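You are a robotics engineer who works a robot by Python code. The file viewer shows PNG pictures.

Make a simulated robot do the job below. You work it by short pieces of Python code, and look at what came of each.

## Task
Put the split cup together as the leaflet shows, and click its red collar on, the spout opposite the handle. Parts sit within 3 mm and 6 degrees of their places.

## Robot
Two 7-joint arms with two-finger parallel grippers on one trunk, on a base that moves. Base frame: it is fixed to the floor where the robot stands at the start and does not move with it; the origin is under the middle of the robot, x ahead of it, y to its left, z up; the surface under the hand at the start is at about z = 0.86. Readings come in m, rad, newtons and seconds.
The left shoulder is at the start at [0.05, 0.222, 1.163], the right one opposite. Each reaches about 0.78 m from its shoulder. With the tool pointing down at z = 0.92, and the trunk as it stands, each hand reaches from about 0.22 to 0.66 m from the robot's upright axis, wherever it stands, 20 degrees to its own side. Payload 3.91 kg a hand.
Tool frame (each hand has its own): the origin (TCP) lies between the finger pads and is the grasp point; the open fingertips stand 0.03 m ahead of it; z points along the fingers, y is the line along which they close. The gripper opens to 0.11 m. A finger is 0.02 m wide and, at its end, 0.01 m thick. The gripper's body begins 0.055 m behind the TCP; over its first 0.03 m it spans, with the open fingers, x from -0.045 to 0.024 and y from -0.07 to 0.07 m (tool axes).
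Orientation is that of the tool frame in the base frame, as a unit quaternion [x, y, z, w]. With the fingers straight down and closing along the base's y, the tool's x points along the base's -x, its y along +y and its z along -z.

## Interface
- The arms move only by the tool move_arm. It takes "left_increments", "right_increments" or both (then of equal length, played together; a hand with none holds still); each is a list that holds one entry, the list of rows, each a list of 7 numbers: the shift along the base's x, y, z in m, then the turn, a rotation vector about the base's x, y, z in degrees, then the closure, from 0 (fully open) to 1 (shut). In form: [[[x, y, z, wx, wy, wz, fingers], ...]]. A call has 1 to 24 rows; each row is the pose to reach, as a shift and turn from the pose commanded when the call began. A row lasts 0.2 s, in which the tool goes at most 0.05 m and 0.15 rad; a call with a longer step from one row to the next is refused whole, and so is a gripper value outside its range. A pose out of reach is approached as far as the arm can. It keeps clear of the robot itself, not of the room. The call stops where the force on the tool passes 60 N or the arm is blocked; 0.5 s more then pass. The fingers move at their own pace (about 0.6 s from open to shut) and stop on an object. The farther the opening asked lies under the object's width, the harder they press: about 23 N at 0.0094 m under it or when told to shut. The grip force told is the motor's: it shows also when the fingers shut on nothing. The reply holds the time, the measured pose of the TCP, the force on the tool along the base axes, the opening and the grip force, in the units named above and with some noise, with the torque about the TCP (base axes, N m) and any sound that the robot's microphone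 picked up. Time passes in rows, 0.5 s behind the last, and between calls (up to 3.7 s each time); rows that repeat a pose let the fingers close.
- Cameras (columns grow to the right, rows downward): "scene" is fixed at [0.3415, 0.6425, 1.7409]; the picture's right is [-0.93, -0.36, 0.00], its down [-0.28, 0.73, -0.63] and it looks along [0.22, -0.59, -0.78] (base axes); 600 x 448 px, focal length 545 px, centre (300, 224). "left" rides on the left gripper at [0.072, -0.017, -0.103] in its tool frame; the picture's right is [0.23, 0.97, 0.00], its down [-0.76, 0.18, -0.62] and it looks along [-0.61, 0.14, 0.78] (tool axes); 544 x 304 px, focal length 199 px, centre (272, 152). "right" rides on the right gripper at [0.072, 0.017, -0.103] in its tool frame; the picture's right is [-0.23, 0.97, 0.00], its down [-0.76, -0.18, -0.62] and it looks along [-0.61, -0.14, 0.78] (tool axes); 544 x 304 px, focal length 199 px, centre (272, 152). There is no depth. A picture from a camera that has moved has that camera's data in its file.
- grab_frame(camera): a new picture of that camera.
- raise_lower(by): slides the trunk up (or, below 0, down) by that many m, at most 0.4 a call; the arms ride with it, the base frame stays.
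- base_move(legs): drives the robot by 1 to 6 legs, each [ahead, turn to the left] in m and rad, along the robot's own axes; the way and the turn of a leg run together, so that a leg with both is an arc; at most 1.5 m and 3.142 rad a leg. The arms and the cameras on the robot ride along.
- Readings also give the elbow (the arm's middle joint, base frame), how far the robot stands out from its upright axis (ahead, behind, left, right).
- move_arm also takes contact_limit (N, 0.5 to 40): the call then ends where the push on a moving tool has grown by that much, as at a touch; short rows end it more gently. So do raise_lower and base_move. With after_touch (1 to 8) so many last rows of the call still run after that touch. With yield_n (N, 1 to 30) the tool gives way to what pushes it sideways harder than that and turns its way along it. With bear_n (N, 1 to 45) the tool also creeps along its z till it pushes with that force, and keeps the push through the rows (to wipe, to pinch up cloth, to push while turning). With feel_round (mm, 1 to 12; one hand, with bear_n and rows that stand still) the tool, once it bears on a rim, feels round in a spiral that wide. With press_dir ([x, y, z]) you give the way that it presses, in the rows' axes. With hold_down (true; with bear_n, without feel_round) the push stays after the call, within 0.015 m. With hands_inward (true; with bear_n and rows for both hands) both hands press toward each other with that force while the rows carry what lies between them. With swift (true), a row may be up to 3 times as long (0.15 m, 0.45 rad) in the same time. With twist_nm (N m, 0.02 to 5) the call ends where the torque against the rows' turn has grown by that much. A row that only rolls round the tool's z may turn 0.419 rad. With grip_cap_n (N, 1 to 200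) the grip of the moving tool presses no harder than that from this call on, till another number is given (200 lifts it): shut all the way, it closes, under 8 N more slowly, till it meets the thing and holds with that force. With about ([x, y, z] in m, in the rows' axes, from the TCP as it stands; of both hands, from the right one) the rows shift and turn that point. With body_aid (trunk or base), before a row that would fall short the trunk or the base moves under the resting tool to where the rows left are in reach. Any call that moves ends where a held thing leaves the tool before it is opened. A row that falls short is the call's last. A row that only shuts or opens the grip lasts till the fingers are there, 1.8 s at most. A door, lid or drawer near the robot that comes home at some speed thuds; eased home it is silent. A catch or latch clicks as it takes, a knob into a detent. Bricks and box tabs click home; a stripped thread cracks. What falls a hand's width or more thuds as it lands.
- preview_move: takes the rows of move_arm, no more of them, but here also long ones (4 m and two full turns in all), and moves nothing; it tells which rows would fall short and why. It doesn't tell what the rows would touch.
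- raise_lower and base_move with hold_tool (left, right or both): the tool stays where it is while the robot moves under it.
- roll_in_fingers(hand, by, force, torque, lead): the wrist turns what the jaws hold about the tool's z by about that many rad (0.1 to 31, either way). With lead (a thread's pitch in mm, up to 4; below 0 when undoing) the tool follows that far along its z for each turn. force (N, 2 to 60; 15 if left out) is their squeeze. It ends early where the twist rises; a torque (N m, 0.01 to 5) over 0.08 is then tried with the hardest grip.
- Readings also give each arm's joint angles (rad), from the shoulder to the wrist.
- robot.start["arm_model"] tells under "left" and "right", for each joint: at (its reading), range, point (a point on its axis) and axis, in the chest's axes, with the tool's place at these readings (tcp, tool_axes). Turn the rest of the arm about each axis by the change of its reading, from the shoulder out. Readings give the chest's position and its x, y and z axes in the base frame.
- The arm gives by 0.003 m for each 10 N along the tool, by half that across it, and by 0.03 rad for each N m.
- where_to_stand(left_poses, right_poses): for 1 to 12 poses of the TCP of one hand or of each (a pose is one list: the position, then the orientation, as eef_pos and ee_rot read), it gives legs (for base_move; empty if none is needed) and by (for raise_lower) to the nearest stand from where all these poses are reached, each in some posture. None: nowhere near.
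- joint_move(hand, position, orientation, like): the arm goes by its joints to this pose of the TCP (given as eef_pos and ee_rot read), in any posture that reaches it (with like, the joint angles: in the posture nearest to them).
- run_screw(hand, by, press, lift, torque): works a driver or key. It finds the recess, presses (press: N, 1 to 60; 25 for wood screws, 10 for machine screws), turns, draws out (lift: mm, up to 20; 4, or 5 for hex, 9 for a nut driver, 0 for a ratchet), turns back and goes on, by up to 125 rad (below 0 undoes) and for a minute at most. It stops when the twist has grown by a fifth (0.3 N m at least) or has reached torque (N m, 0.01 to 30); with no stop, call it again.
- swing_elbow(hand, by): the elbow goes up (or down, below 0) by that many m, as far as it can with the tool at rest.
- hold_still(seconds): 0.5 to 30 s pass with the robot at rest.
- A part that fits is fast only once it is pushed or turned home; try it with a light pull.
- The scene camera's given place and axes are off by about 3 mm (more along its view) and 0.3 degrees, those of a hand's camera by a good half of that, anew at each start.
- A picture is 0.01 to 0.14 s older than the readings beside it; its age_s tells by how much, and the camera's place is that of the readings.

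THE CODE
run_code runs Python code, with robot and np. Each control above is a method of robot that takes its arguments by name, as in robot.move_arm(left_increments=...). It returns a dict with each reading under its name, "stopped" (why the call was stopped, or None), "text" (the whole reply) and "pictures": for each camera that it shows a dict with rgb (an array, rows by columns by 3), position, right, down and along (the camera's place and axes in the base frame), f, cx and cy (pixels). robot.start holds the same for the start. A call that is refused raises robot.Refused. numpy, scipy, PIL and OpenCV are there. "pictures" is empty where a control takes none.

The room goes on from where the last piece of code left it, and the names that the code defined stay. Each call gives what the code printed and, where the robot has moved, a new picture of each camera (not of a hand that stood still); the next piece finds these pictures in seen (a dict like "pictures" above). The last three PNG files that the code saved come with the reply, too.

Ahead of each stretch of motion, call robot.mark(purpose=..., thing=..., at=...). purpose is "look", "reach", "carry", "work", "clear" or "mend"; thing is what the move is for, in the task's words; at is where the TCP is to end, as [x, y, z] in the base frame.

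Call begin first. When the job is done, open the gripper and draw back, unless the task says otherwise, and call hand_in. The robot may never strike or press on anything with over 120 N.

Request:
begin()

```text
The code runs in /workdir/runs/start0.
t: 0.0
left_eef_pos: [0.3576, 0.3177, 1.1373]
left_ee_rot: [-0.001, 1.0, 0.0, 0.002]
left_wrist_force: [-0.3, -0.4, 0.0]
left_torque: [-0.03, -0.02, -0.02]
left_gripper_width: 0.1097
left_gripper_force: 0.1
left_joint angles: [-0.291, 2.122, 0.572, 1.95, 2.142, -1.573, 0.618]
left_elbow: [0.1132, 0.4708, 1.3201]
right_eef_pos: [0.4019, -0.0355, 1.1665]
right_ee_rot: [0.002, 1.0, 0.001, 0.0]
right_wrist_force: [-0.1, 0.4, 0.4]
right_torque: [-0.01, -0.01, -0.01]
right_gripper_width: 0.1099
right_gripper_force: 0.0
right_joint angles: [1.838, 0.298, -1.26, 1.569, -1.297, 1.948, -1.778]
right_elbow: [0.3305, -0.2916, 1.2468]
trunk travel left (down, up): [-0.405, 0.078]
robot x, y, heading: [0.0014, -0.001, 0.003]
stands out: [0.447, 0.293, 0.544, 0.357]
chest position: [-0.0003, -0.0003, 1.1624]
chest axes: [[1.0, 0.0, 0.0], [0.0, 1.0, 0.0], [0.0, 0.0, 1.0]]
at 0 s; pictures: scene, right, left
```

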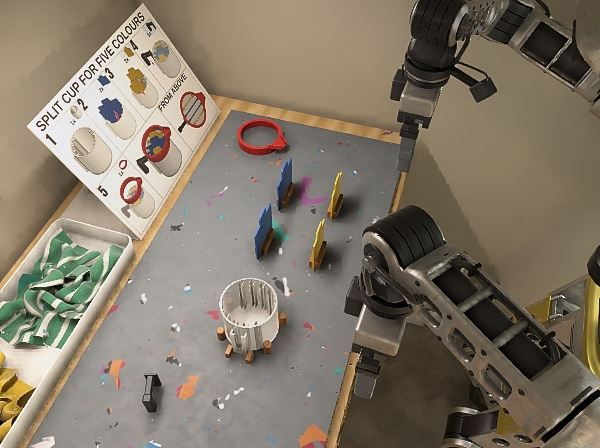

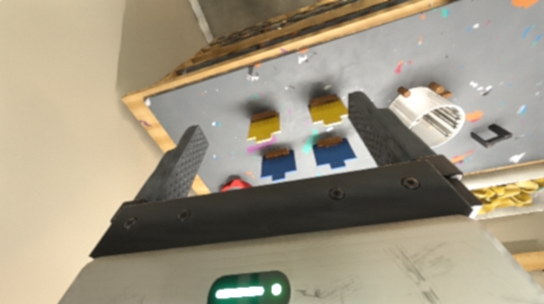

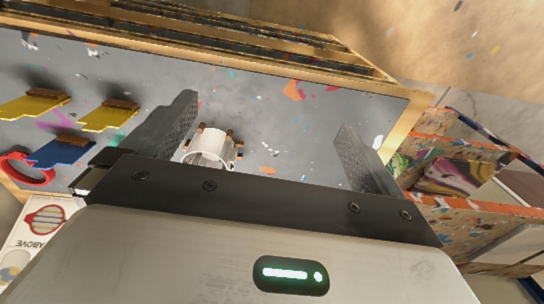

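```python
from PIL import Image
import cv2
print(robot.start.keys())
P=robot.start['pictures']
for k,v in P.items():
    print(k,{a:(b if a!='rgb' else b.shape) for a,b in v.items()})
def crop(rgb,x0,y0,x1,y1,s,name):
    im=Image.fromarray(np.asarray(rgb).astype(np.uint8)).crop((x0,y0,x1,y1)).resize((int((x1-x0)*s),int((y1-y0)*s)),Image.BICUBIC)
    im.save(name)
fr=[robot.grab_frame(camera='scene') for i in range(12)]
print(fr[0].keys())
S=np.mean([f['pictures']['scene']['rgb'].astype(float) for f in fr],0)
crop(S,10,0,240,250,5,'a.png')
crop(S,200,100,360,290,6,'b.png')
crop(S,120,260,320,430,6,'c.png')
print(robot.start['arm_model'])
```

```text
dict_keys(['stopped', 'text', 't', 'left_eef_pos', 'left_ee_rot', 'left_wrist_force', 'left_torque', 'left_gripper_width', 'left_gripper_force', 'left_joint angles', 'left_elbow', 'right_eef_pos', 'right_ee_rot', 'right_wrist_force', 'right_torque', 'right_gripper_width', 'right_gripper_force', 'right_joint angles', 'right_elbow', 'trunk travel left (down, up)', 'robot x, y, heading', 'stands out', 'chest position', 'chest axes', 'pictures', 'arm_model'])
scene {'position': array([0.3415, 0.6425, 1.7409]), 'right': array([-0.9343, -0.3566,  0.    ]), 'down': array([-0.278 ,  0.7284, -0.6262]), 'along': array([ 0.2233, -0.5851, -0.7796]), 'f': 545.4, 'cx': 300.0, 'cy': 224.0, 'age_s': 0.113, 'rgb': (448, 600, 3)}
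right {'position': array([ 0.3301, -0.0173,  1.2701]), 'right': array([ 2.272e-01,  9.739e-01, -6.000e-04]), 'down': array([ 0.7607, -0.177 ,  0.6245]), 'along': array([ 0.608 , -0.1423, -0.7811]), 'f': 198.6, 'cx': 272.0, 'cy': 152.0, 'age_s': 0.047, 'rgb': (304, 544, 3)}
left {'position': array([0.2852, 0.3017, 1.2412]), 'right': array([-2.290e-01,  9.734e-01,  3.000e-04]), 'down': array([0.76  , 0.1787, 0.6249]), 'along': array([ 0.6082,  0.1433, -0.7807]), 'f': 198.6, 'cx': 272.0, 'cy': 152.0, 'age_s': 0.043, 'rgb': (304, 544, 3)}
dict_keys(['stopped', 'text', 'taken', 'pictures'])
{'left': {'at': [-0.29095, 2.12162, 0.57334, 1.94901, 2.14152, -1.57202, 0.61837], 'range': [[-1.15192, 2.96706], [-0.40143, 2.56563], [-2.56563, 2.56563], [0.03491, 2.51327], [-2.86234, 2.86234], [-2.00713, 2.00713], [-3.00197, 3.00197]], 'point': [[0.05, 0.1578, 0.0], [0.05, 0.2222, 0.0], [0.0634, 0.2983, 0.0448], [0.1134, 0.4701, 0.1533], [0.1983, 0.4306, 0.1643], [0.3581, 0.3173, 0.1647], [0.3581, 0.3172, 0.1097]], 'axis': [[0.0, -1.0, 0.0], [0.958, 0.0, -0.2869], [-0.1502, -0.8521, -0.5014], [0.3142, 0.4397, -0.8414], [-0.8157, 0.5785, -0.0023], [-0.5785, -0.8157, -0.0002], [-0.001, 0.0005, 1.0]], 'slides': [False, False, False, False, False, False, False], 'tcp': [0.3583, 0.3172, -0.0253], 'tool_axes': [[-1.0, -0.0015, -0.001], [-0.0015, 1.0, -0.0005], [0.001, -0.0005, -1.0]]}, 'right': {'at': [1.83731, 0.29793, -1.26083, 1.56835, -1.29748, 1.94849, -1.77832], 'range': [[-1.15192, 2.96706], [-0.40143, 2.56563], [-2.56563, 2.56563], [0.03491, 2.51327], [-2.86234, 2.86234], [-2.00713, 2.00713], [-3.00197, 3.00197]], 'point': [[0.05, -0.1578, 0.0], [0.05, -0.2222, 0.0], [0.1323, -0.2484, 0.0225], [0.3282, -0.2914, 0.0823], [0.3643, -0.2135, 0.1212], [0.4018, -0.0353, 0.1934], [0.4018, -0.0353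, 0.1384]], 'axis': [[0.0, -1.0, 0.0], [0.2633, 0.0, -0.9647], [0.9222, -0.2935, 0.2517], [-0.3371, -0.2915, 0.8952], [0.1915, 0.9097, 0.3684], [-0.9785, 0.206, 0.0], [-0.0001, -0.0003, -1.0]], 'slides': [False, False, False, False, False, False, False], 'tcp': [0.4018, -0.0354, 0.0034], 'tool_axes': [[-1.0, -0.0001, 0.0001], [-0.0001, 1.0, -0.0003], [-0.0001, -0.0003, -1.0]]}}
at 0 s; pictures: a.png, b.png, c.png
```

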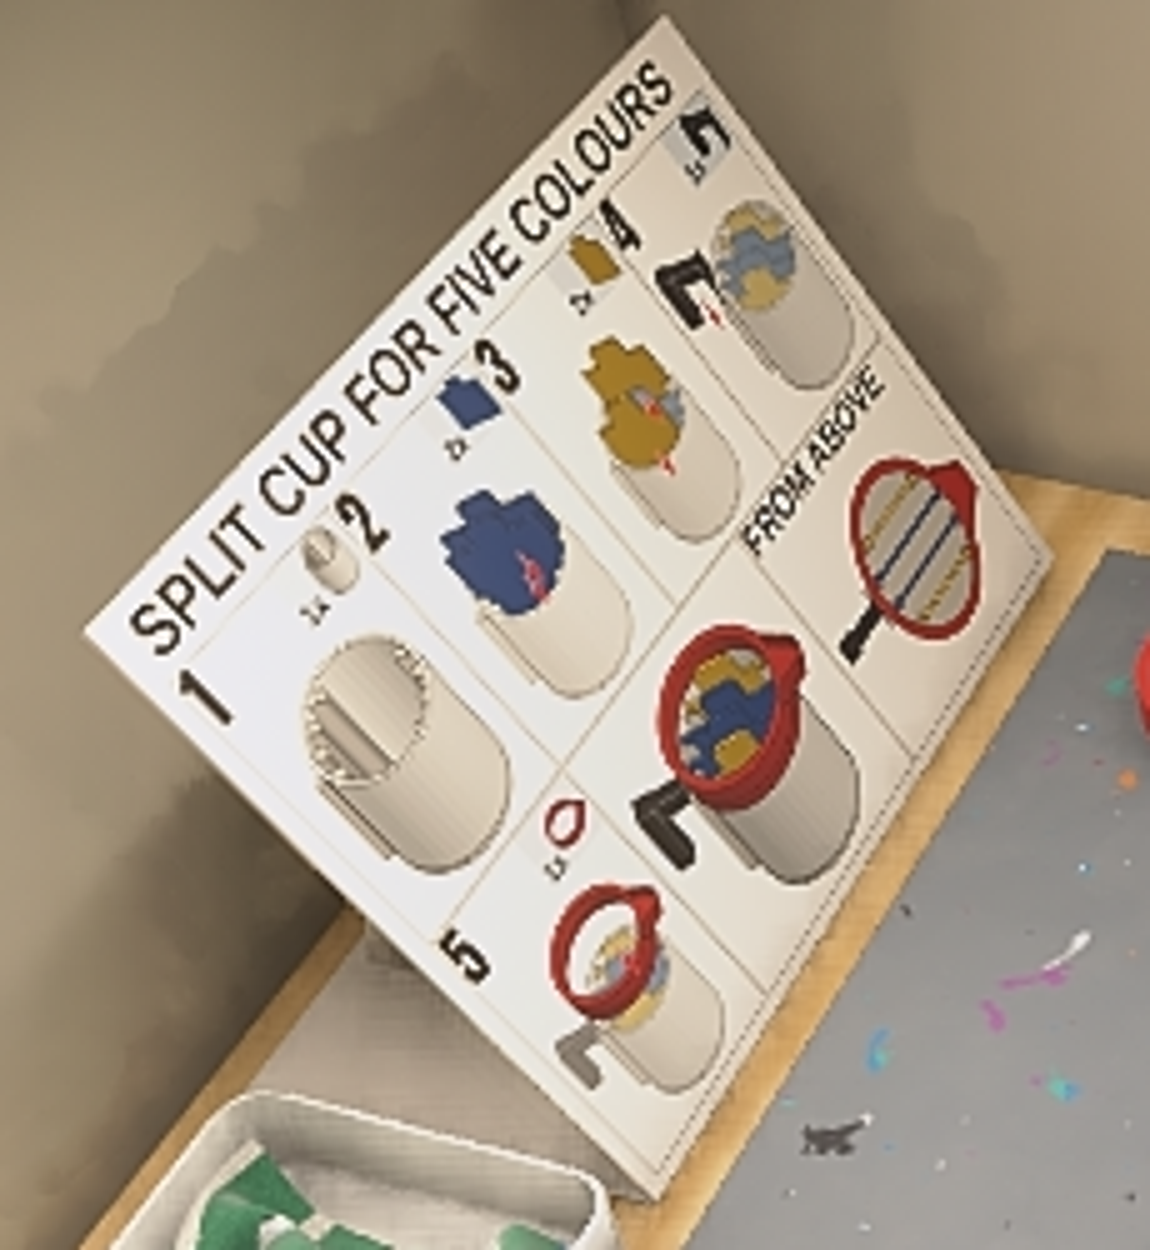

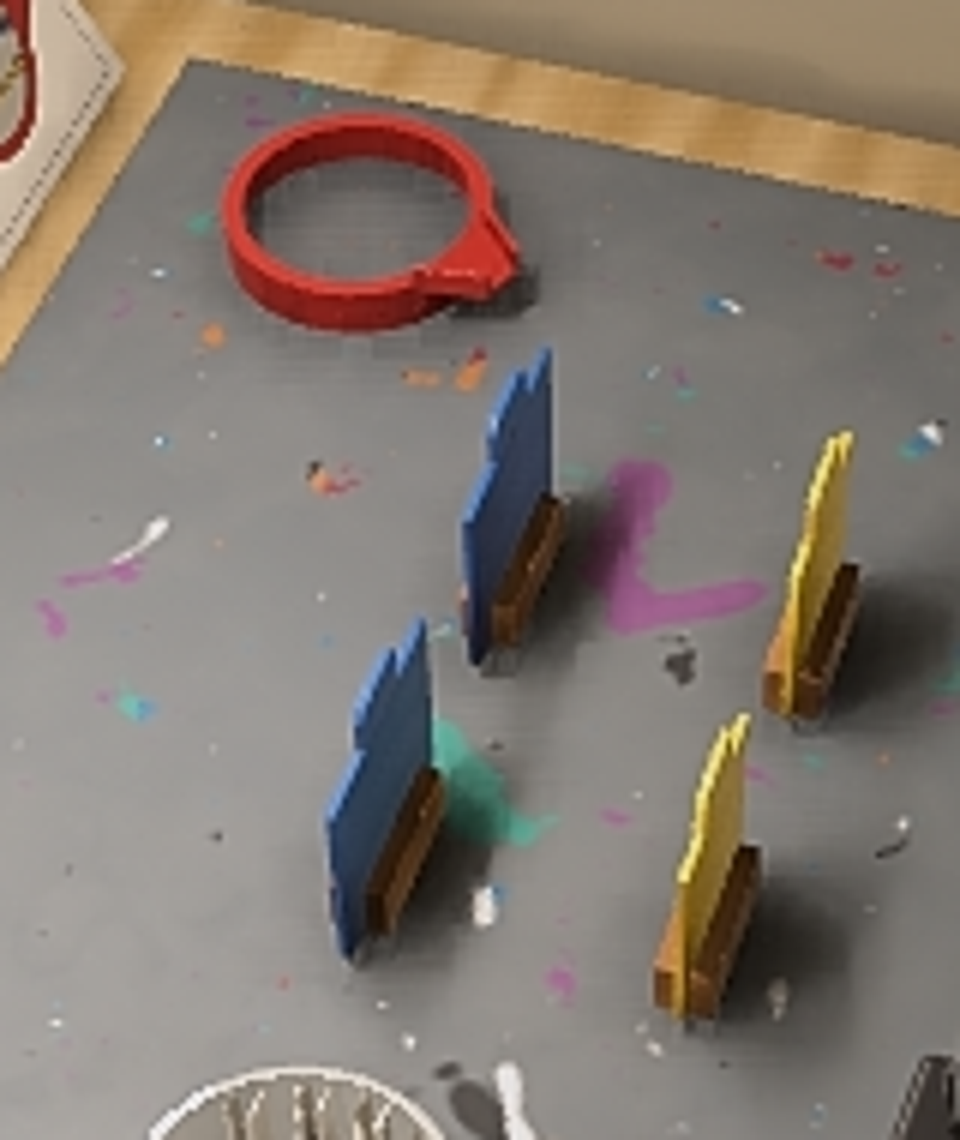

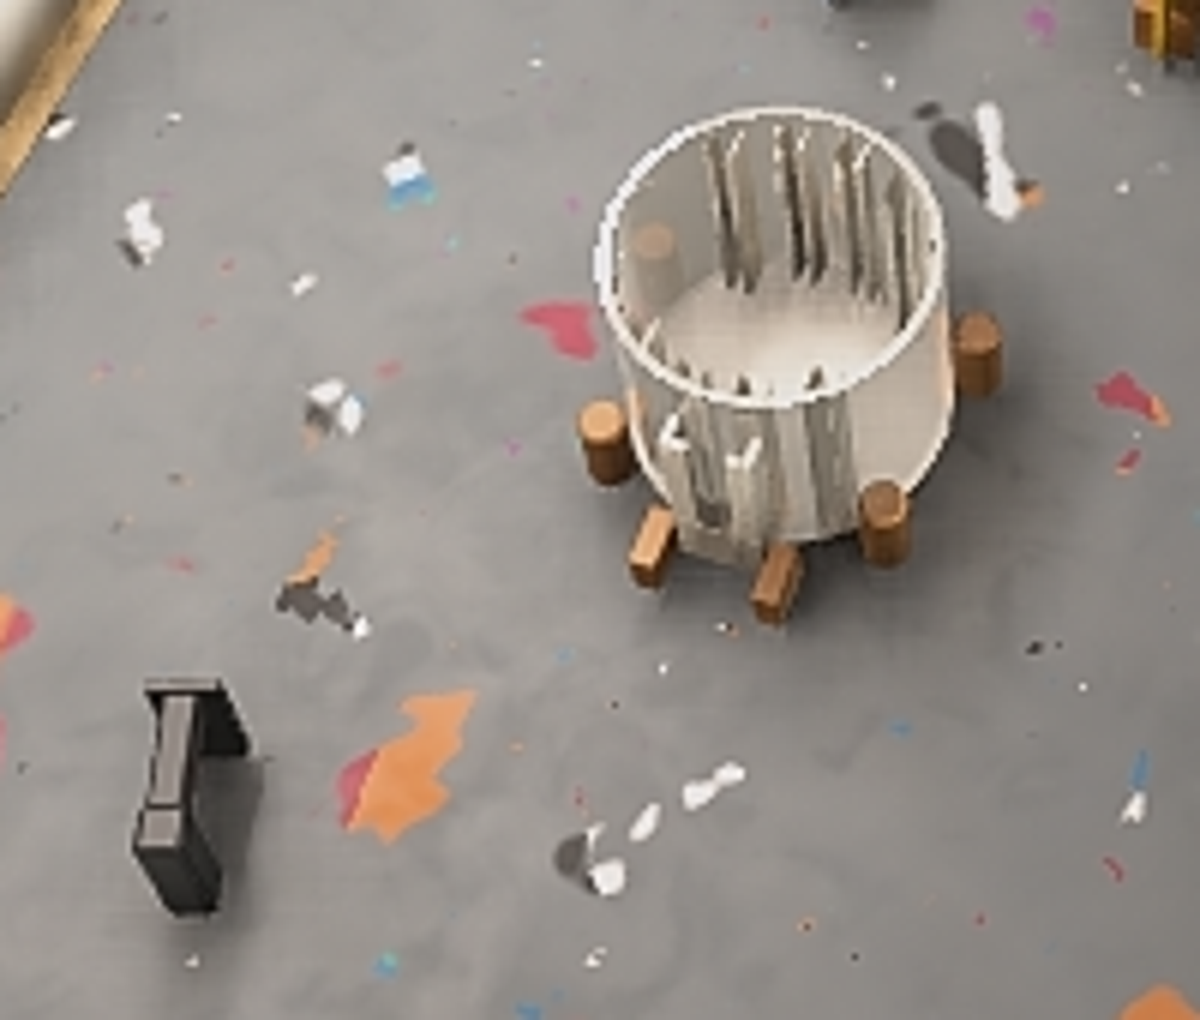

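```python
def avg(cam,n=10):
    fr=[robot.grab_frame(camera=cam)['pictures'][cam] for i in range(n)]
    d=dict(fr[-1]); d['rgb']=np.mean([f['rgb'].astype(float) for f in fr],0)
    for k in ['position','right','down','along']: d[k]=np.mean([f[k] for f in fr],0)
    return d
S0=avg('scene',16);R0=avg('right');L0=avg('left')
src=np.float32([[83,630],[665,12],[1055,555],[657,1198]])/5+np.float32([10,0])-0.5
dst=np.float32([[0,0],[1400,0],[1400,1000],[0,1000]])
H=cv2.getPerspectiveTransform(src,dst)
Image.fromarray(np.clip(cv2.warpPerspective(S0['rgb'],H,(1400,1000),flags=cv2.INTER_CUBIC),0,255).astype(np.uint8)).save('a.png')
crop(R0['rgb'],200,60,530,200,4.5,'b.png')
crop(L0['rgb'],0,70,280,210,5,'c.png')
```

```text
at 0 s; pictures: a.png, b.png, c.png
```

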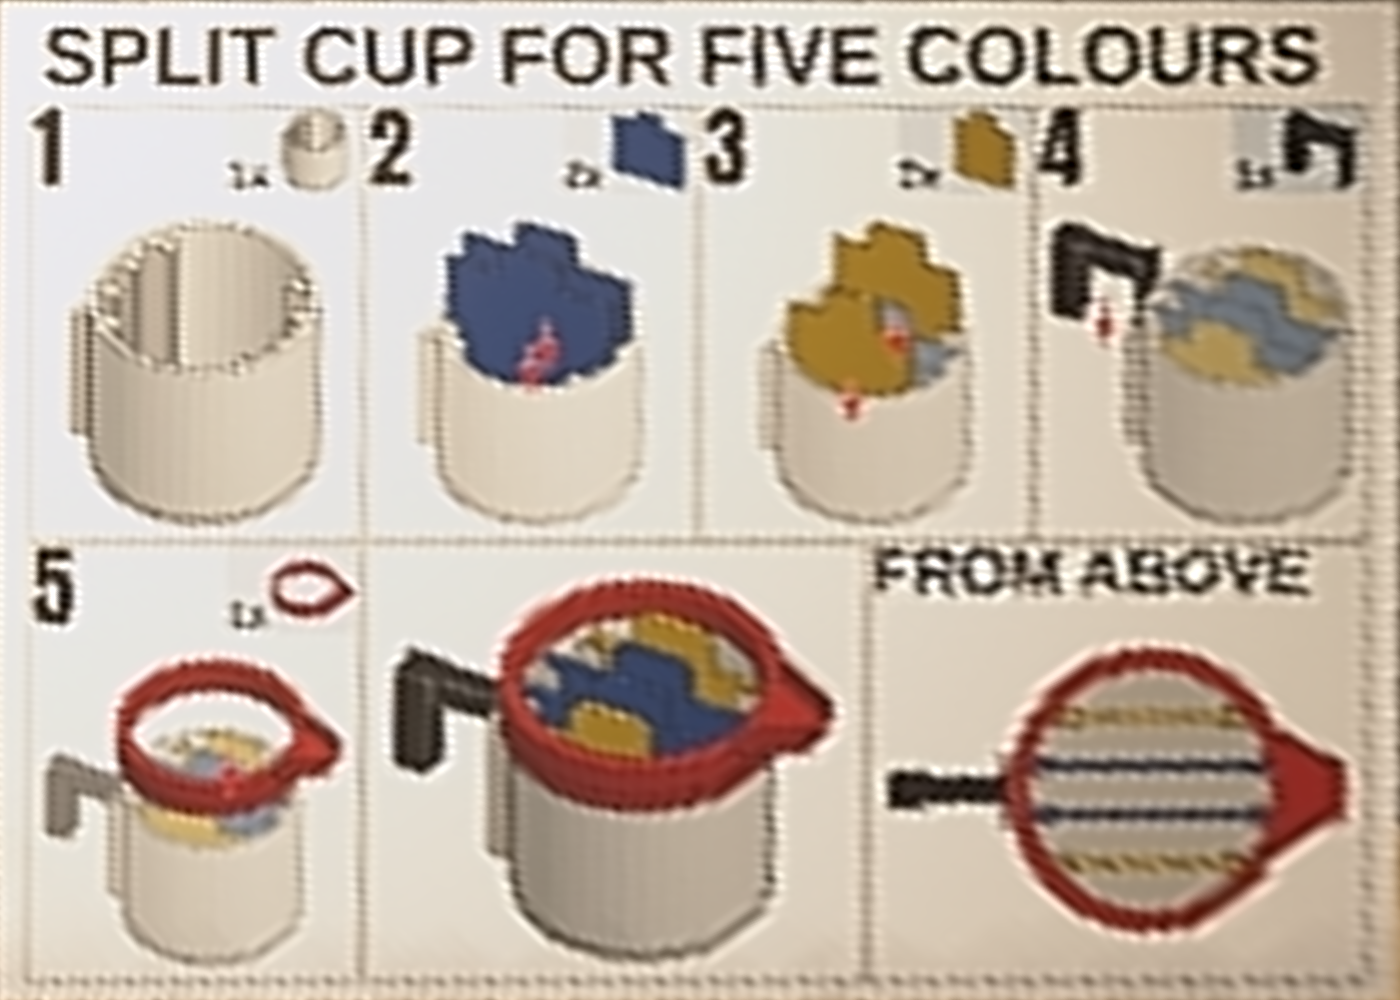

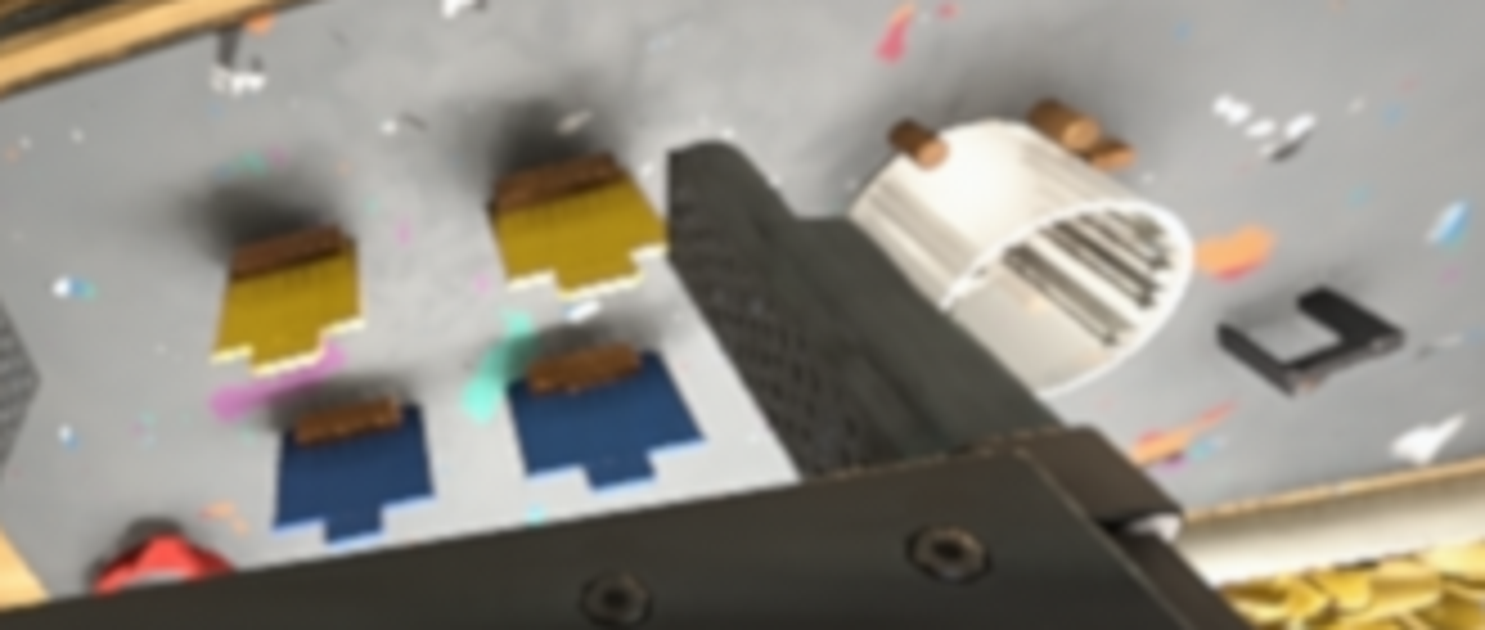

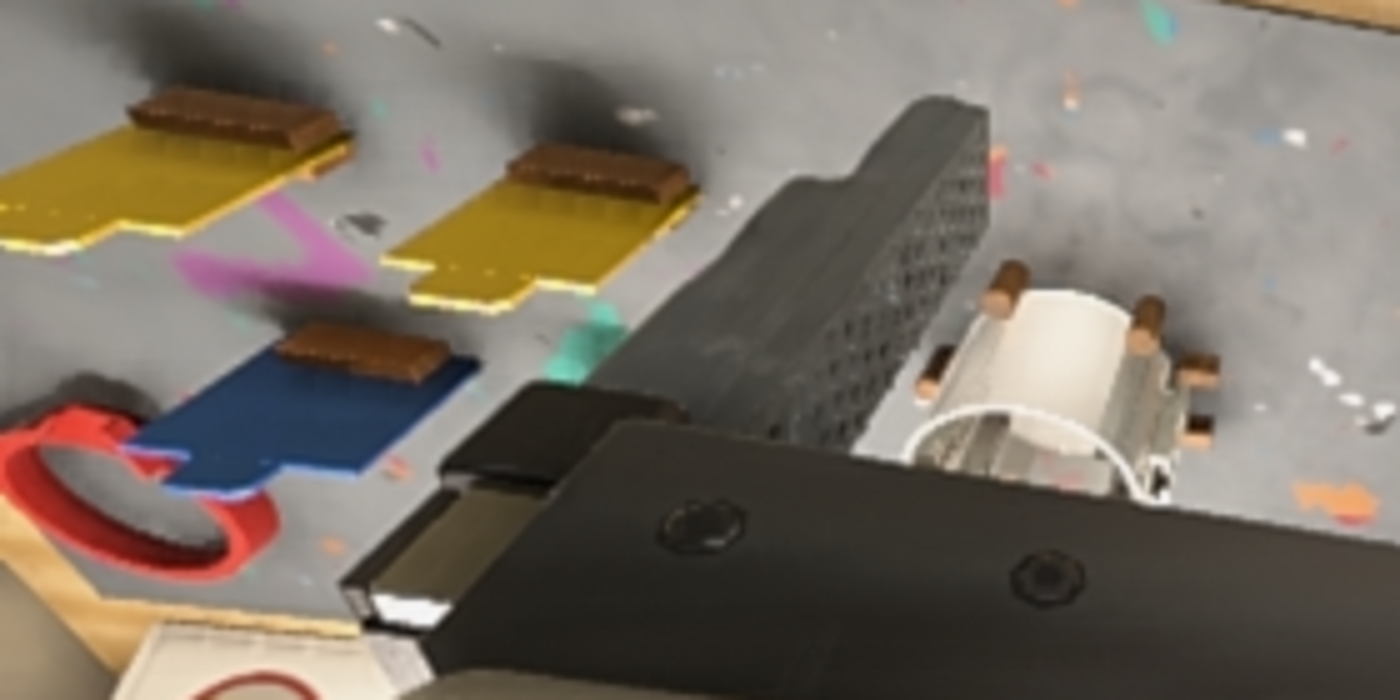

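```python
def ray(c,u,v):
    d=c['along']+c['right']*(u-c['cx'])/c['f']+c['down']*(v-c['cy'])/c['f']
    return np.array(c['position']),d/np.linalg.norm(d)
def onz(c,u,v,z):
    o,d=ray(c,u,v); return o+d*(z-o[2])/d[2]
def proj(c,p):
    q=np.asarray(p)-c['position']; z=q@c['along']
    return np.stack([c['cx']+c['f']*(q@c['right'])/z,c['cy']+c['f']*(q@c['down'])/z],-1)
def tri(obs):
    A=np.zeros((3,3));b=np.zeros(3)
    for c,u,v in obs:
        o,d=ray(c,u,v);M=np.eye(3)-np.outer(d,d);A+=M;b+=M@o
    p=np.linalg.solve(A,b)
    return p,[np.round(proj(c,p)-[u,v],1) for c,u,v in obs]
np.set_printoptions(precision=4,suppress=True,linewidth=160)
sb=lambda x,y:(S0,200+x/6,100+y/6)
sc=lambda x,y:(S0,120+x/6,260+y/6)
rb=lambda x,y:(R0,200+x/4.5,60+y/4.5)
lc=lambda x,y:(L0,x/5,70+y/5)
for n,o in dict(spot=[sb(779,997),rb(572,121),lc(635,115)],pink=[sb(615,817),rb(482,283)],
   wb=[sb(730,304),rb(66,434)],w2=[sc(1133,806),lc(1175,50)],
   B1L=[sb(329,822),rb(704,438)],B1R=[sb(421,620),rb(526,476)],
   B2L=[sb(467,520),rb(435,494),lc(358,472)],B2R=[sb(547,348),rb(274,528),lc(126,448)],
   Y1L=[sb(684,880),rb(668,246),lc(596,290)],Y1R=[sb(744,716),rb(508,287),lc(383,260)],
   Y2L=[sb(795,575),rb(365,322),lc(182,233)],Y2R=[sb(848,433),rb(212,358)],
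   peg1=[sc(979,331),rb(930,151),lc(998,303)],peg2=[sc(884,500),rb(1080,133),lc(1143,338)]).items():
    print(n,*tri(o))
def topview(c,z,x0,x1,y0,y1,res):
    xs=np.arange(x1,x0,-res)-res/2; ys=np.arange(y1,y0,-res)-res/2
    X,Y=np.meshgrid(xs,ys,indexing='ij')
    uv=proj(c,np.stack([X,Y,np.full_like(X,z)],-1))-0.5
    return np.clip(cv2.remap(c['rgb'].astype(np.float32),uv[...,0].astype(np.float32),uv[...,1].astype(np.float32),cv2.INTER_CUBIC),0,255).astype(np.uint8)
Image.fromarray(np.vstack([topview(c,0.86,0.3,0.72,-0.4,0.45,0.0008) for c in (S0,R0,L0)])).save('a.png')
```

```text
spot [0.5021 0.0594 0.8623] [array([-0.1, -0.7]), array([-0.2, -1.1]), array([0.6, 0.8])]
pink [0.5789 0.0094 0.8621] [array([-0.6, -0.8]), array([ 0.2, -0.8])]
wb [ 0.6266 -0.2436  0.86  ] [array([-0.3, -1.1]), array([ 0.4, -0.9])]
w2 [0.4754 0.2532 0.7129] [array([-1.8, -4. ]), array([ 2.4, -2. ])]
B1L [0.6399 0.0984 0.9403] [array([-0.7, -1.1]), array([ 0.3, -1. ])]
B1R [0.645  0.0128 0.941 ] [array([-0.5, -1. ]), array([ 0.3, -1. ])]
B2L [ 0.647  -0.0339  0.9402] [array([ 0. , -0.9]), array([-0.1, -1.1]), array([0.5, 0.7])]
B2R [ 0.6523 -0.119   0.9405] [array([-0.2, -1. ]), array([ 0.2, -1. ]), array([0.3, 0.3])]
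Y1L [0.5301 0.0806 0.9397] [array([-0.7, -0.8]), array([ 0.1, -1.5]), array([-0.1,  0.4])]
Y1R [0.5331 0.0142 0.9418] [array([-0.2, -0.9]), array([-0.2, -1.5]), array([0.6, 1. ])]
Y2L [ 0.5368 -0.0478  0.9419] [array([-0. , -0.8]), array([-0.2, -1.3]), array([0.8, 1. ])]
Y2R [ 0.5425 -0.1182  0.9391] [array([-0.5, -0.9]), array([ 0.3, -1. ])]
peg1 [0.5399 0.2065 0.8897] [array([-0.1, -0.4]), array([-0.3, -1. ]), array([0.2, 0.8])]
peg2 [0.5444 0.2671 0.8906] [array([-0.1, -0.2]), array([-0.4, -1.5]), array([0. , 1.2])]
at 0 s; pictures: a.png
```

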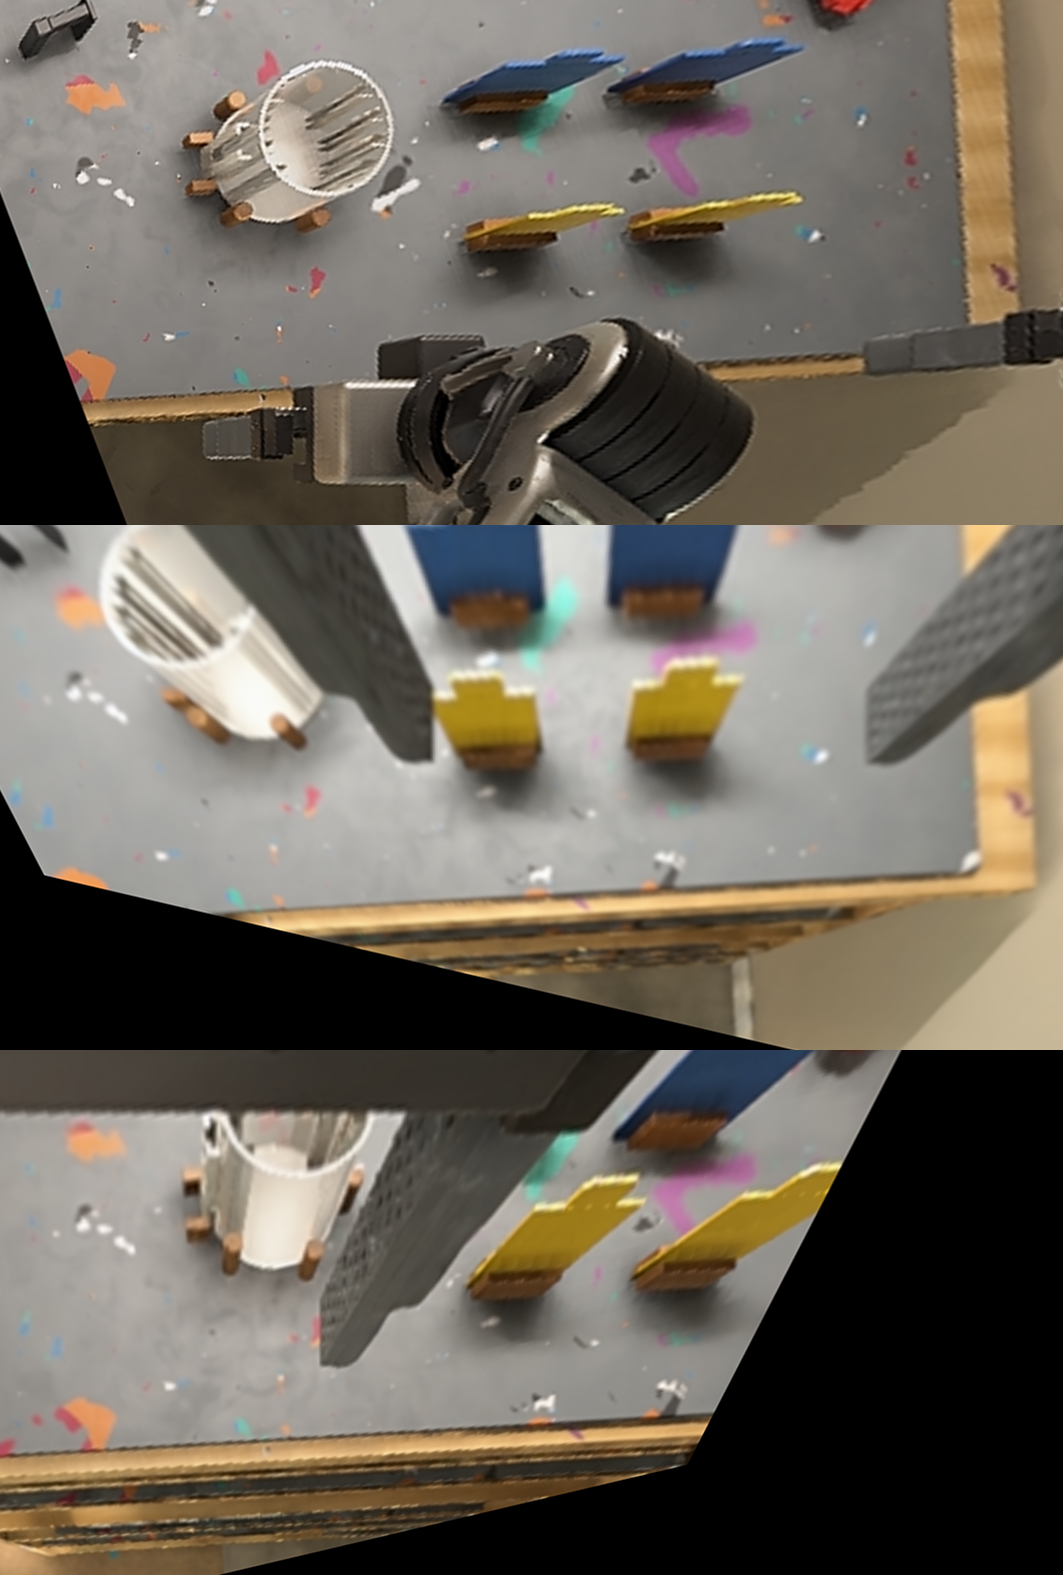

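```python
from scipy.spatial.transform import Rotation as Rot
crop(np.clip(S0['rgb']*1.5,0,255),320,180,600,448,4,'a.png')
crop(np.clip(R0['rgb']*1.2,0,255),100,0,400,130,4,'b.png')
crop(S0['rgb'],370,0,520,190,6,'c.png')
print(onz(R0,213,41,0),onz(R0,330,2,0),onz(R0,122,96,0.86),onz(R0,400,5,0.86))
def Rdown(yaw):
    # yaw = direction of the tool x axis in the base xy plane (deg)
    a=np.radians(yaw);x=np.array([np.cos(a),np.sin(a),0]);z=np.array([0,0,-1.]);return Rot.from_matrix(np.stack([x,np.cross(z,x),z],1))
def pose(p,yaw): return list(map(float,p))+list(map(float,Rdown(yaw).as_quat()))
print('collar',onz(*sb(358,205),0.88),'cup',onz(*sc(772,257),0.945),'handle',onz(*sc(175,755),0.91))
for yw in (94,-86):
    lp=[pose([0.65,-0.076,0.97],yw),pose([0.642,0.055,0.97],yw),pose([0.588,0.238,0.97],yw),pose([0.588,0.238,1.08],yw),pose([0.69,0.41,0.92],yw+20)]
    print(yw,robot.where_to_stand(left_poses=lp)['text'])
    print(yw,robot.where_to_stand(right_poses=lp[:4])['text'])
print(robot.where_to_stand(right_poses=[pose([0.75,-0.23,0.9],180),pose([0.588,0.238,0.98],180)])['text'])
print(robot.where_to_stand(right_poses=[pose([0.85,-0.23,0.9],180)],left_poses=[pose([0.85,0.23,0.9],180)])['text'])
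print(robot.where_to_stand(right_poses=[pose([0.75,-0.23,0.9],180)],left_poses=[pose([0.75,0.23,0.9],180)])['text'])
```

```text
[ 0.4597 -0.3913  0.    ] [0.4313 0.2623 0.    ] [ 0.4252 -0.3722  0.86  ] [0.3932 0.1859 0.86  ]
collar [ 0.7719 -0.2213  0.88  ] cup [0.5894 0.2343 0.945 ] handle [0.6851 0.4098 0.91  ]
94 legs: [[0.0, 0.785], [0.1061, 0.0], [0.0, -1.833]]
by: 0.0
94 legs: [[0.0, 1.107], [0.1677, 0.0], [0.0, -0.583]]
by: 0.0
-86 legs: [[0.0, 0.785], [0.1061, 0.0], [0.0, -1.833]]
by: 0.0
-86 legs: [[0.0, 1.107], [0.1677, 0.0], [0.0, -0.583]]
by: 0.0
legs: [[0.0, -0.785], [0.1061, 0.0], [0.0, 1.833]]
by: 0.0
legs: None
by: None
legs: None
by: None
at 0 s; pictures: scene, a.png, b.png, c.png
```

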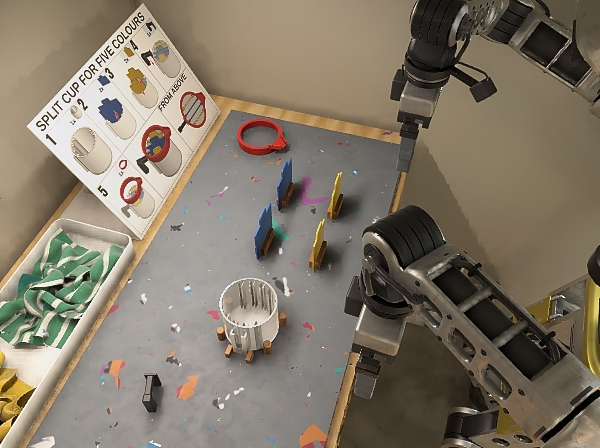

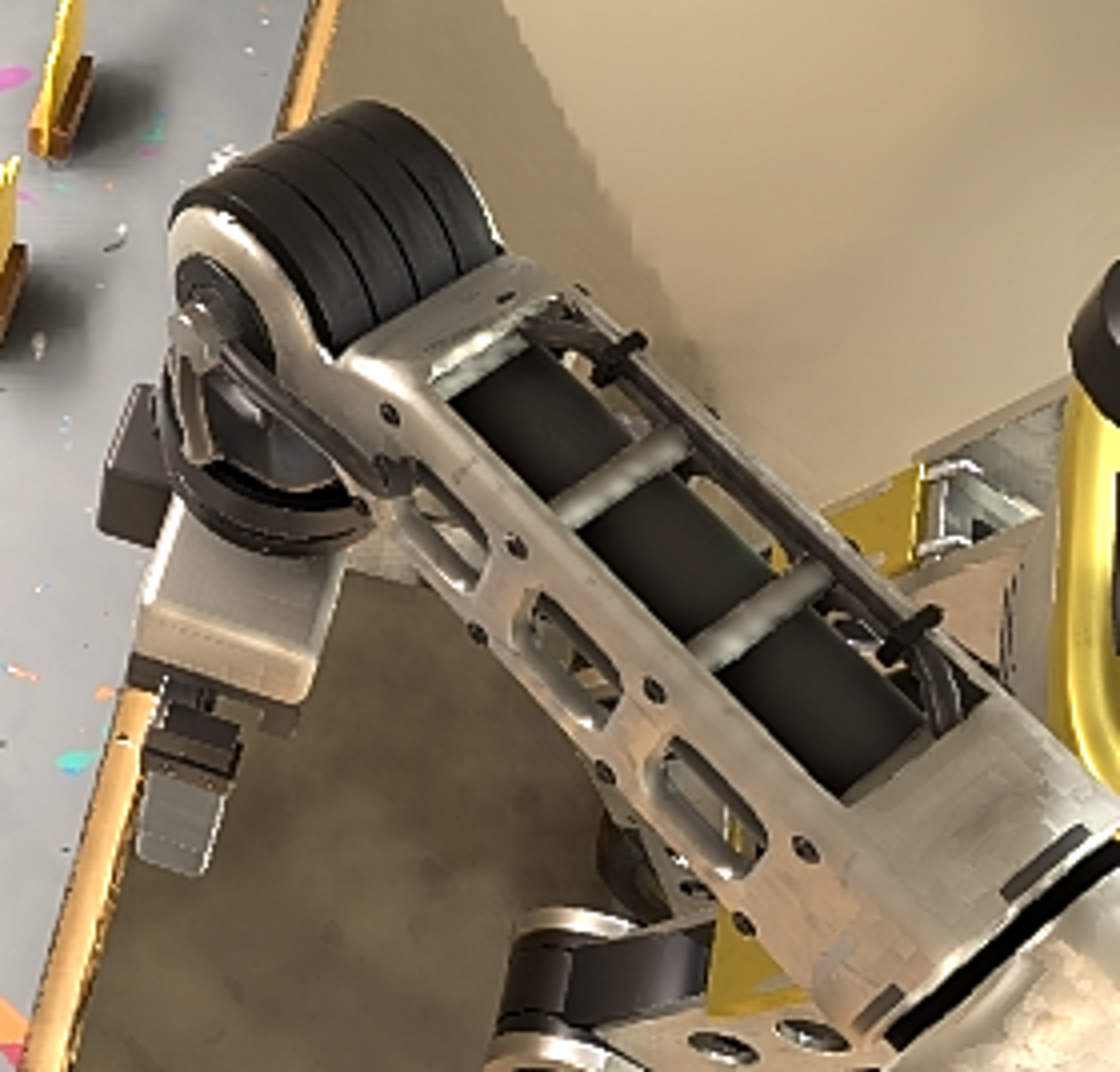

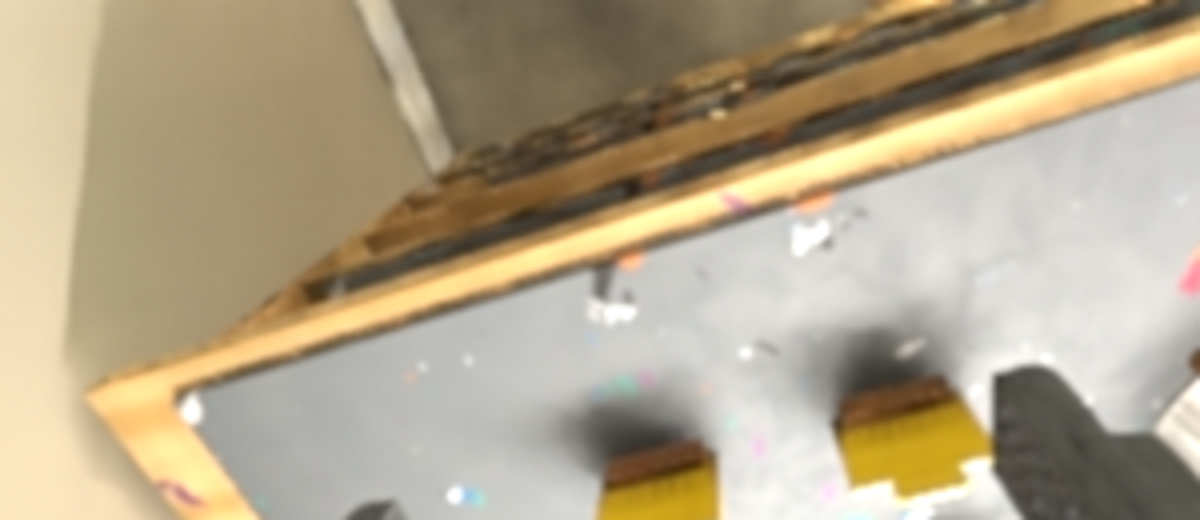

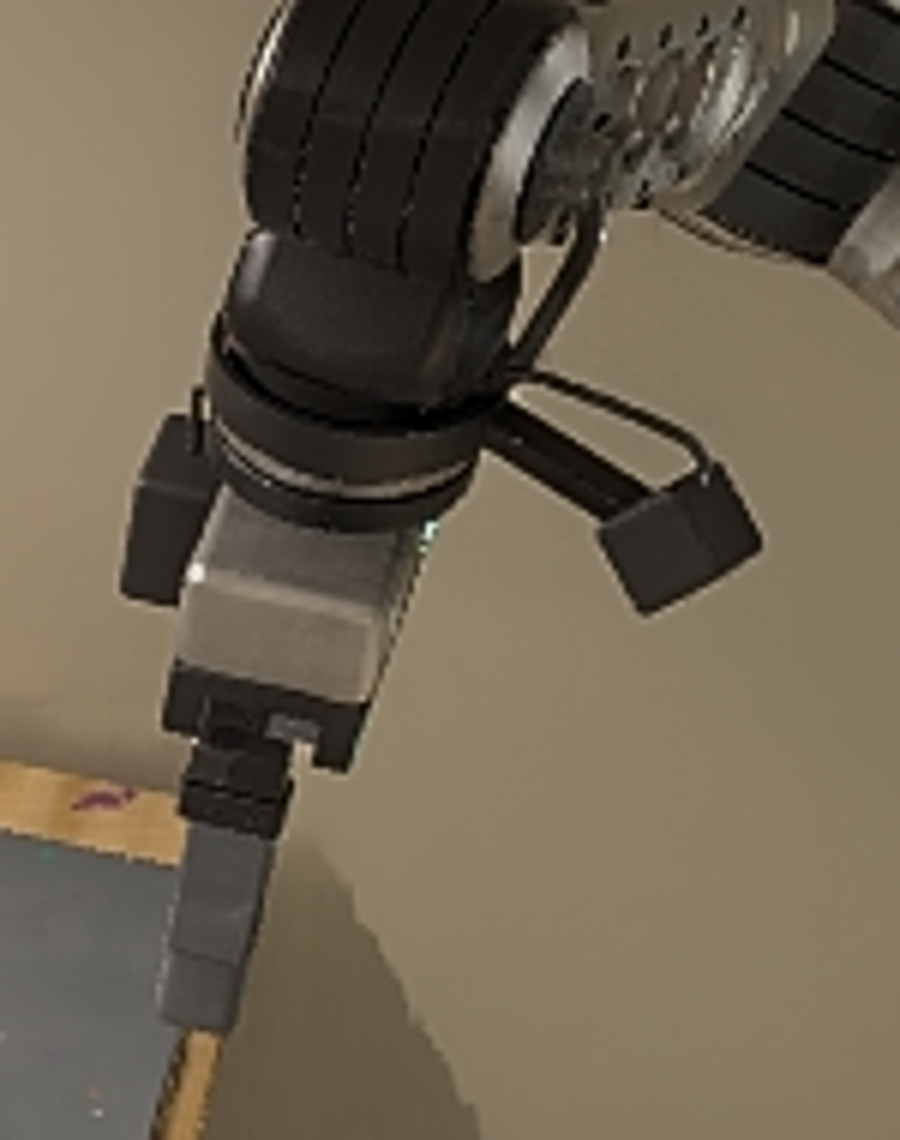

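```python
from scipy.optimize import least_squares
AM=robot.start['arm_model']
def fk(side,q):
    m=AM[side];R=np.eye(3);t=np.zeros(3);pts=[]
    for i in range(7):
        a=np.array(m['axis'][i]);a=a/np.linalg.norm(a);p=np.array(m['point'][i])
        pts.append(R@p+t)
        Ri=Rot.from_rotvec(a*(q[i]-m['at'][i])).as_matrix()
        t=t+R@(p-Ri@p);R=R@Ri
    return R@np.array(m['tcp'])+t,R@np.array(m['tool_axes']).T,pts
def ik(side,st,p,R,q0,w=0.02):
    x,y,h,zc=st;Rb=Rot.from_euler('z',h,degrees=True).as_matrix()
    pl=Rb.T@(np.array(p)-[x,y,zc]);Rl=Rb.T@R.as_matrix();rg=np.array(AM[side]['range'])
    q=np.array(q0)
    for k in range(4):
        qq=np.clip(q,rg[:,0]+0.051,rg[:,1]-0.051)
        def f(q):
            a,b,_=fk(side,q);return np.r_[(a-pl)*5,Rot.from_matrix(b@Rl.T).as_rotvec(),w*(q-qq)]
        q=least_squares(f,qq,bounds=(rg[:,0]+0.05,rg[:,1]-0.05)).x
    a,b,pts=fk(side,q)
    return q,np.linalg.norm(a-pl),Rb@pts[3]+[x,y,zc]
seq=[('B1',[0.642,0.055,0.97],-86),('cup',[0.589,0.236,1.07],-86),('cup',[0.589,0.236,0.97],-86),('B2',[0.65,-0.076,0.97],-86),('Y1',[0.532,0.047,0.97],-86),('Y1up',[0.532,0.047,1.07],-86),('Y2',[0.54,-0.083,0.97],-86),('cup',[0.589,0.236,1.07],-86),('H',[0.685,0.41,0.92],-68),('Hup',[0.66,0.38,1.02],-68),('cup',[0.589,0.30,0.97],-86),('mid',[0.68,0.0,1.03],-130),('C',[0.772,-0.221,0.90],-190),('Cup',[0.74,-0.17,1.0],-180),('cup',[0.589,0.236,0.97],-86)]
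for st in [(0.08,0.115,55,1.1624),(0.08,0.115,60,1.13)]:
    q=AM['right']['at'];print(st)
    for n,p,yw in seq:
        q,e,el=ik('right',st,p,Rdown(yw),q);print(n,np.round(q,2),round(e,4),np.round(el,2))
print(robot.where_to_stand(right_poses=[pose(p,y) for n,p,y in seq if n in('B1','B2','Y1','Y2','H','C','Y1up')]+[pose([0.589,0.236,0.97],-86)])['text'])
for i in range(3):
    g=robot.grab_frame(camera='right');print(g['text'],g['pictures']['right']['position'],g['pictures']['right']['along'])
crop(L0['rgb'],300,0,544,304,4,'a.png')
```

```text
(0.08, 0.115, 55, 1.1624)
B1 [-0.23  2.52 -0.77  2.27 -1.82  0.21 -2.95] 0.035 [ 0.48 -0.02  1.39]
cup [-1.1   1.91  1.36  1.98 -1.4   1.74 -2.95] 0.0193 [ 0.58 -0.04  1.21]
cup [-1.08  1.91  0.98  2.04 -1.57  1.41 -2.95] 0.0155 [ 0.58 -0.04  1.21]
B2 [-1.1   1.19  1.13  2.28 -1.93  1.94 -2.95] 0.1063 [ 0.48 -0.2   1.11]
Y1 [-1.1   1.33  1.15  2.46 -1.64  1.84 -2.95] 0.038 [ 0.51 -0.18  1.13]
Y1up [-1.1   1.32  1.59  2.46 -1.3   1.96 -2.95] 0.0474 [ 0.5  -0.18  1.14]
Y2 [-1.1   1.09  1.12  2.46 -1.78  1.96 -2.95] 0.1043 [ 0.45 -0.21  1.1 ]
cup [-1.1   1.91  1.36  1.98 -1.4   1.74 -2.95] 0.0193 [ 0.58 -0.04  1.21]
H [-1.1   2.52  0.54  1.59 -1.65  0.72 -2.95] 0.0437 [0.56 0.12 1.26]
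Hup [-0.97  2.39  0.77  1.72 -1.57  1.11 -2.95] 0.0472 [0.56 0.08 1.28]
cup [-1.1   2.13  0.96  1.86 -1.48  1.31 -2.95] 0.013 [0.58 0.02 1.23]
mid [-1.1   1.26  1.43  1.88 -1.66  1.92 -2.95] 0.0181 [ 0.49 -0.19  1.13]
C [-1.1   1.21  1.15  0.93 -1.72  1.48 -2.95] 0.003 [ 0.48 -0.2   1.12]
Cup [-1.1   1.14  1.51  1.29 -1.87  1.86 -2.93] 0.0 [ 0.46 -0.21  1.11]
cup [-1.08  1.91  0.98  2.04 -1.57  1.41 -2.95] 0.0155 [ 0.58 -0.04  1.21]
(0.08, 0.115, 60, 1.13)
B1 [-0.01  2.52 -0.94  2.34 -1.85  0.32 -2.95] 0.0467 [ 0.47 -0.03  1.36]
cup [-1.1   1.79  1.5   1.98 -1.36  1.91 -2.95] 0.0188 [ 0.58 -0.03  1.17]
cup [-1.1   1.74  1.16  2.09 -1.55  1.61 -2.95] 0.0171 [ 0.58 -0.04  1.15]
B2 [-1.1   1.03  1.3   2.3  -1.87  1.96 -2.95] 0.122 [ 0.47 -0.19  1.06]
Y1 [-1.1   1.2   1.34  2.46 -1.5   1.96 -2.95] 0.0476 [ 0.5  -0.16  1.09]
Y1up [-1.1   1.18  1.75  2.46 -1.2   1.96 -2.95] 0.0654 [ 0.5  -0.17  1.09]
Y2 [-1.1   0.92  1.32  2.46 -1.66  1.96 -2.95] 0.1282 [ 0.44 -0.2   1.05]
cup [-1.1   1.79  1.5   1.98 -1.36  1.91 -2.95] 0.0188 [ 0.58 -0.03  1.17]
H [-0.94  2.49  0.38  1.66 -1.57  0.72 -2.95] 0.0421 [0.55 0.14 1.26]
Hup [-0.96  2.21  0.92  1.75 -1.57  1.34 -2.95] 0.0509 [0.58 0.07 1.23]
cup [-1.1   1.95  1.1   1.92 -1.49  1.5  -2.95] 0.013 [0.59 0.01 1.18]
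mid [-1.1   1.11  1.57  1.92 -1.67  1.96 -2.95] 0.0282 [ 0.49 -0.18  1.08]
C [-1.1   1.08  1.41  0.99 -1.92  1.64 -2.95] 0.0075 [ 0.48 -0.18  1.07]
Cup [-1.1   1.04  1.68  1.32 -1.97  1.96 -2.95] 0.0074 [ 0.47 -0.19  1.07]
cup [-1.1   1.74  1.16  2.09 -1.55  1.61 -2.95] 0.0171 [ 0.58 -0.04  1.15]
legs: [[0.075, 0.0], [0.0, 1.571]]
by: 0.0
taken [ 0.3301 -0.0173  1.2701] [ 0.608  -0.1423 -0.7811]
taken [ 0.3301 -0.0173  1.2701] [ 0.608  -0.1423 -0.7811]
taken [ 0.3301 -0.0173  1.2701] [ 0.608  -0.1423 -0.7811]
at 0 s; pictures: scene, a.png
```

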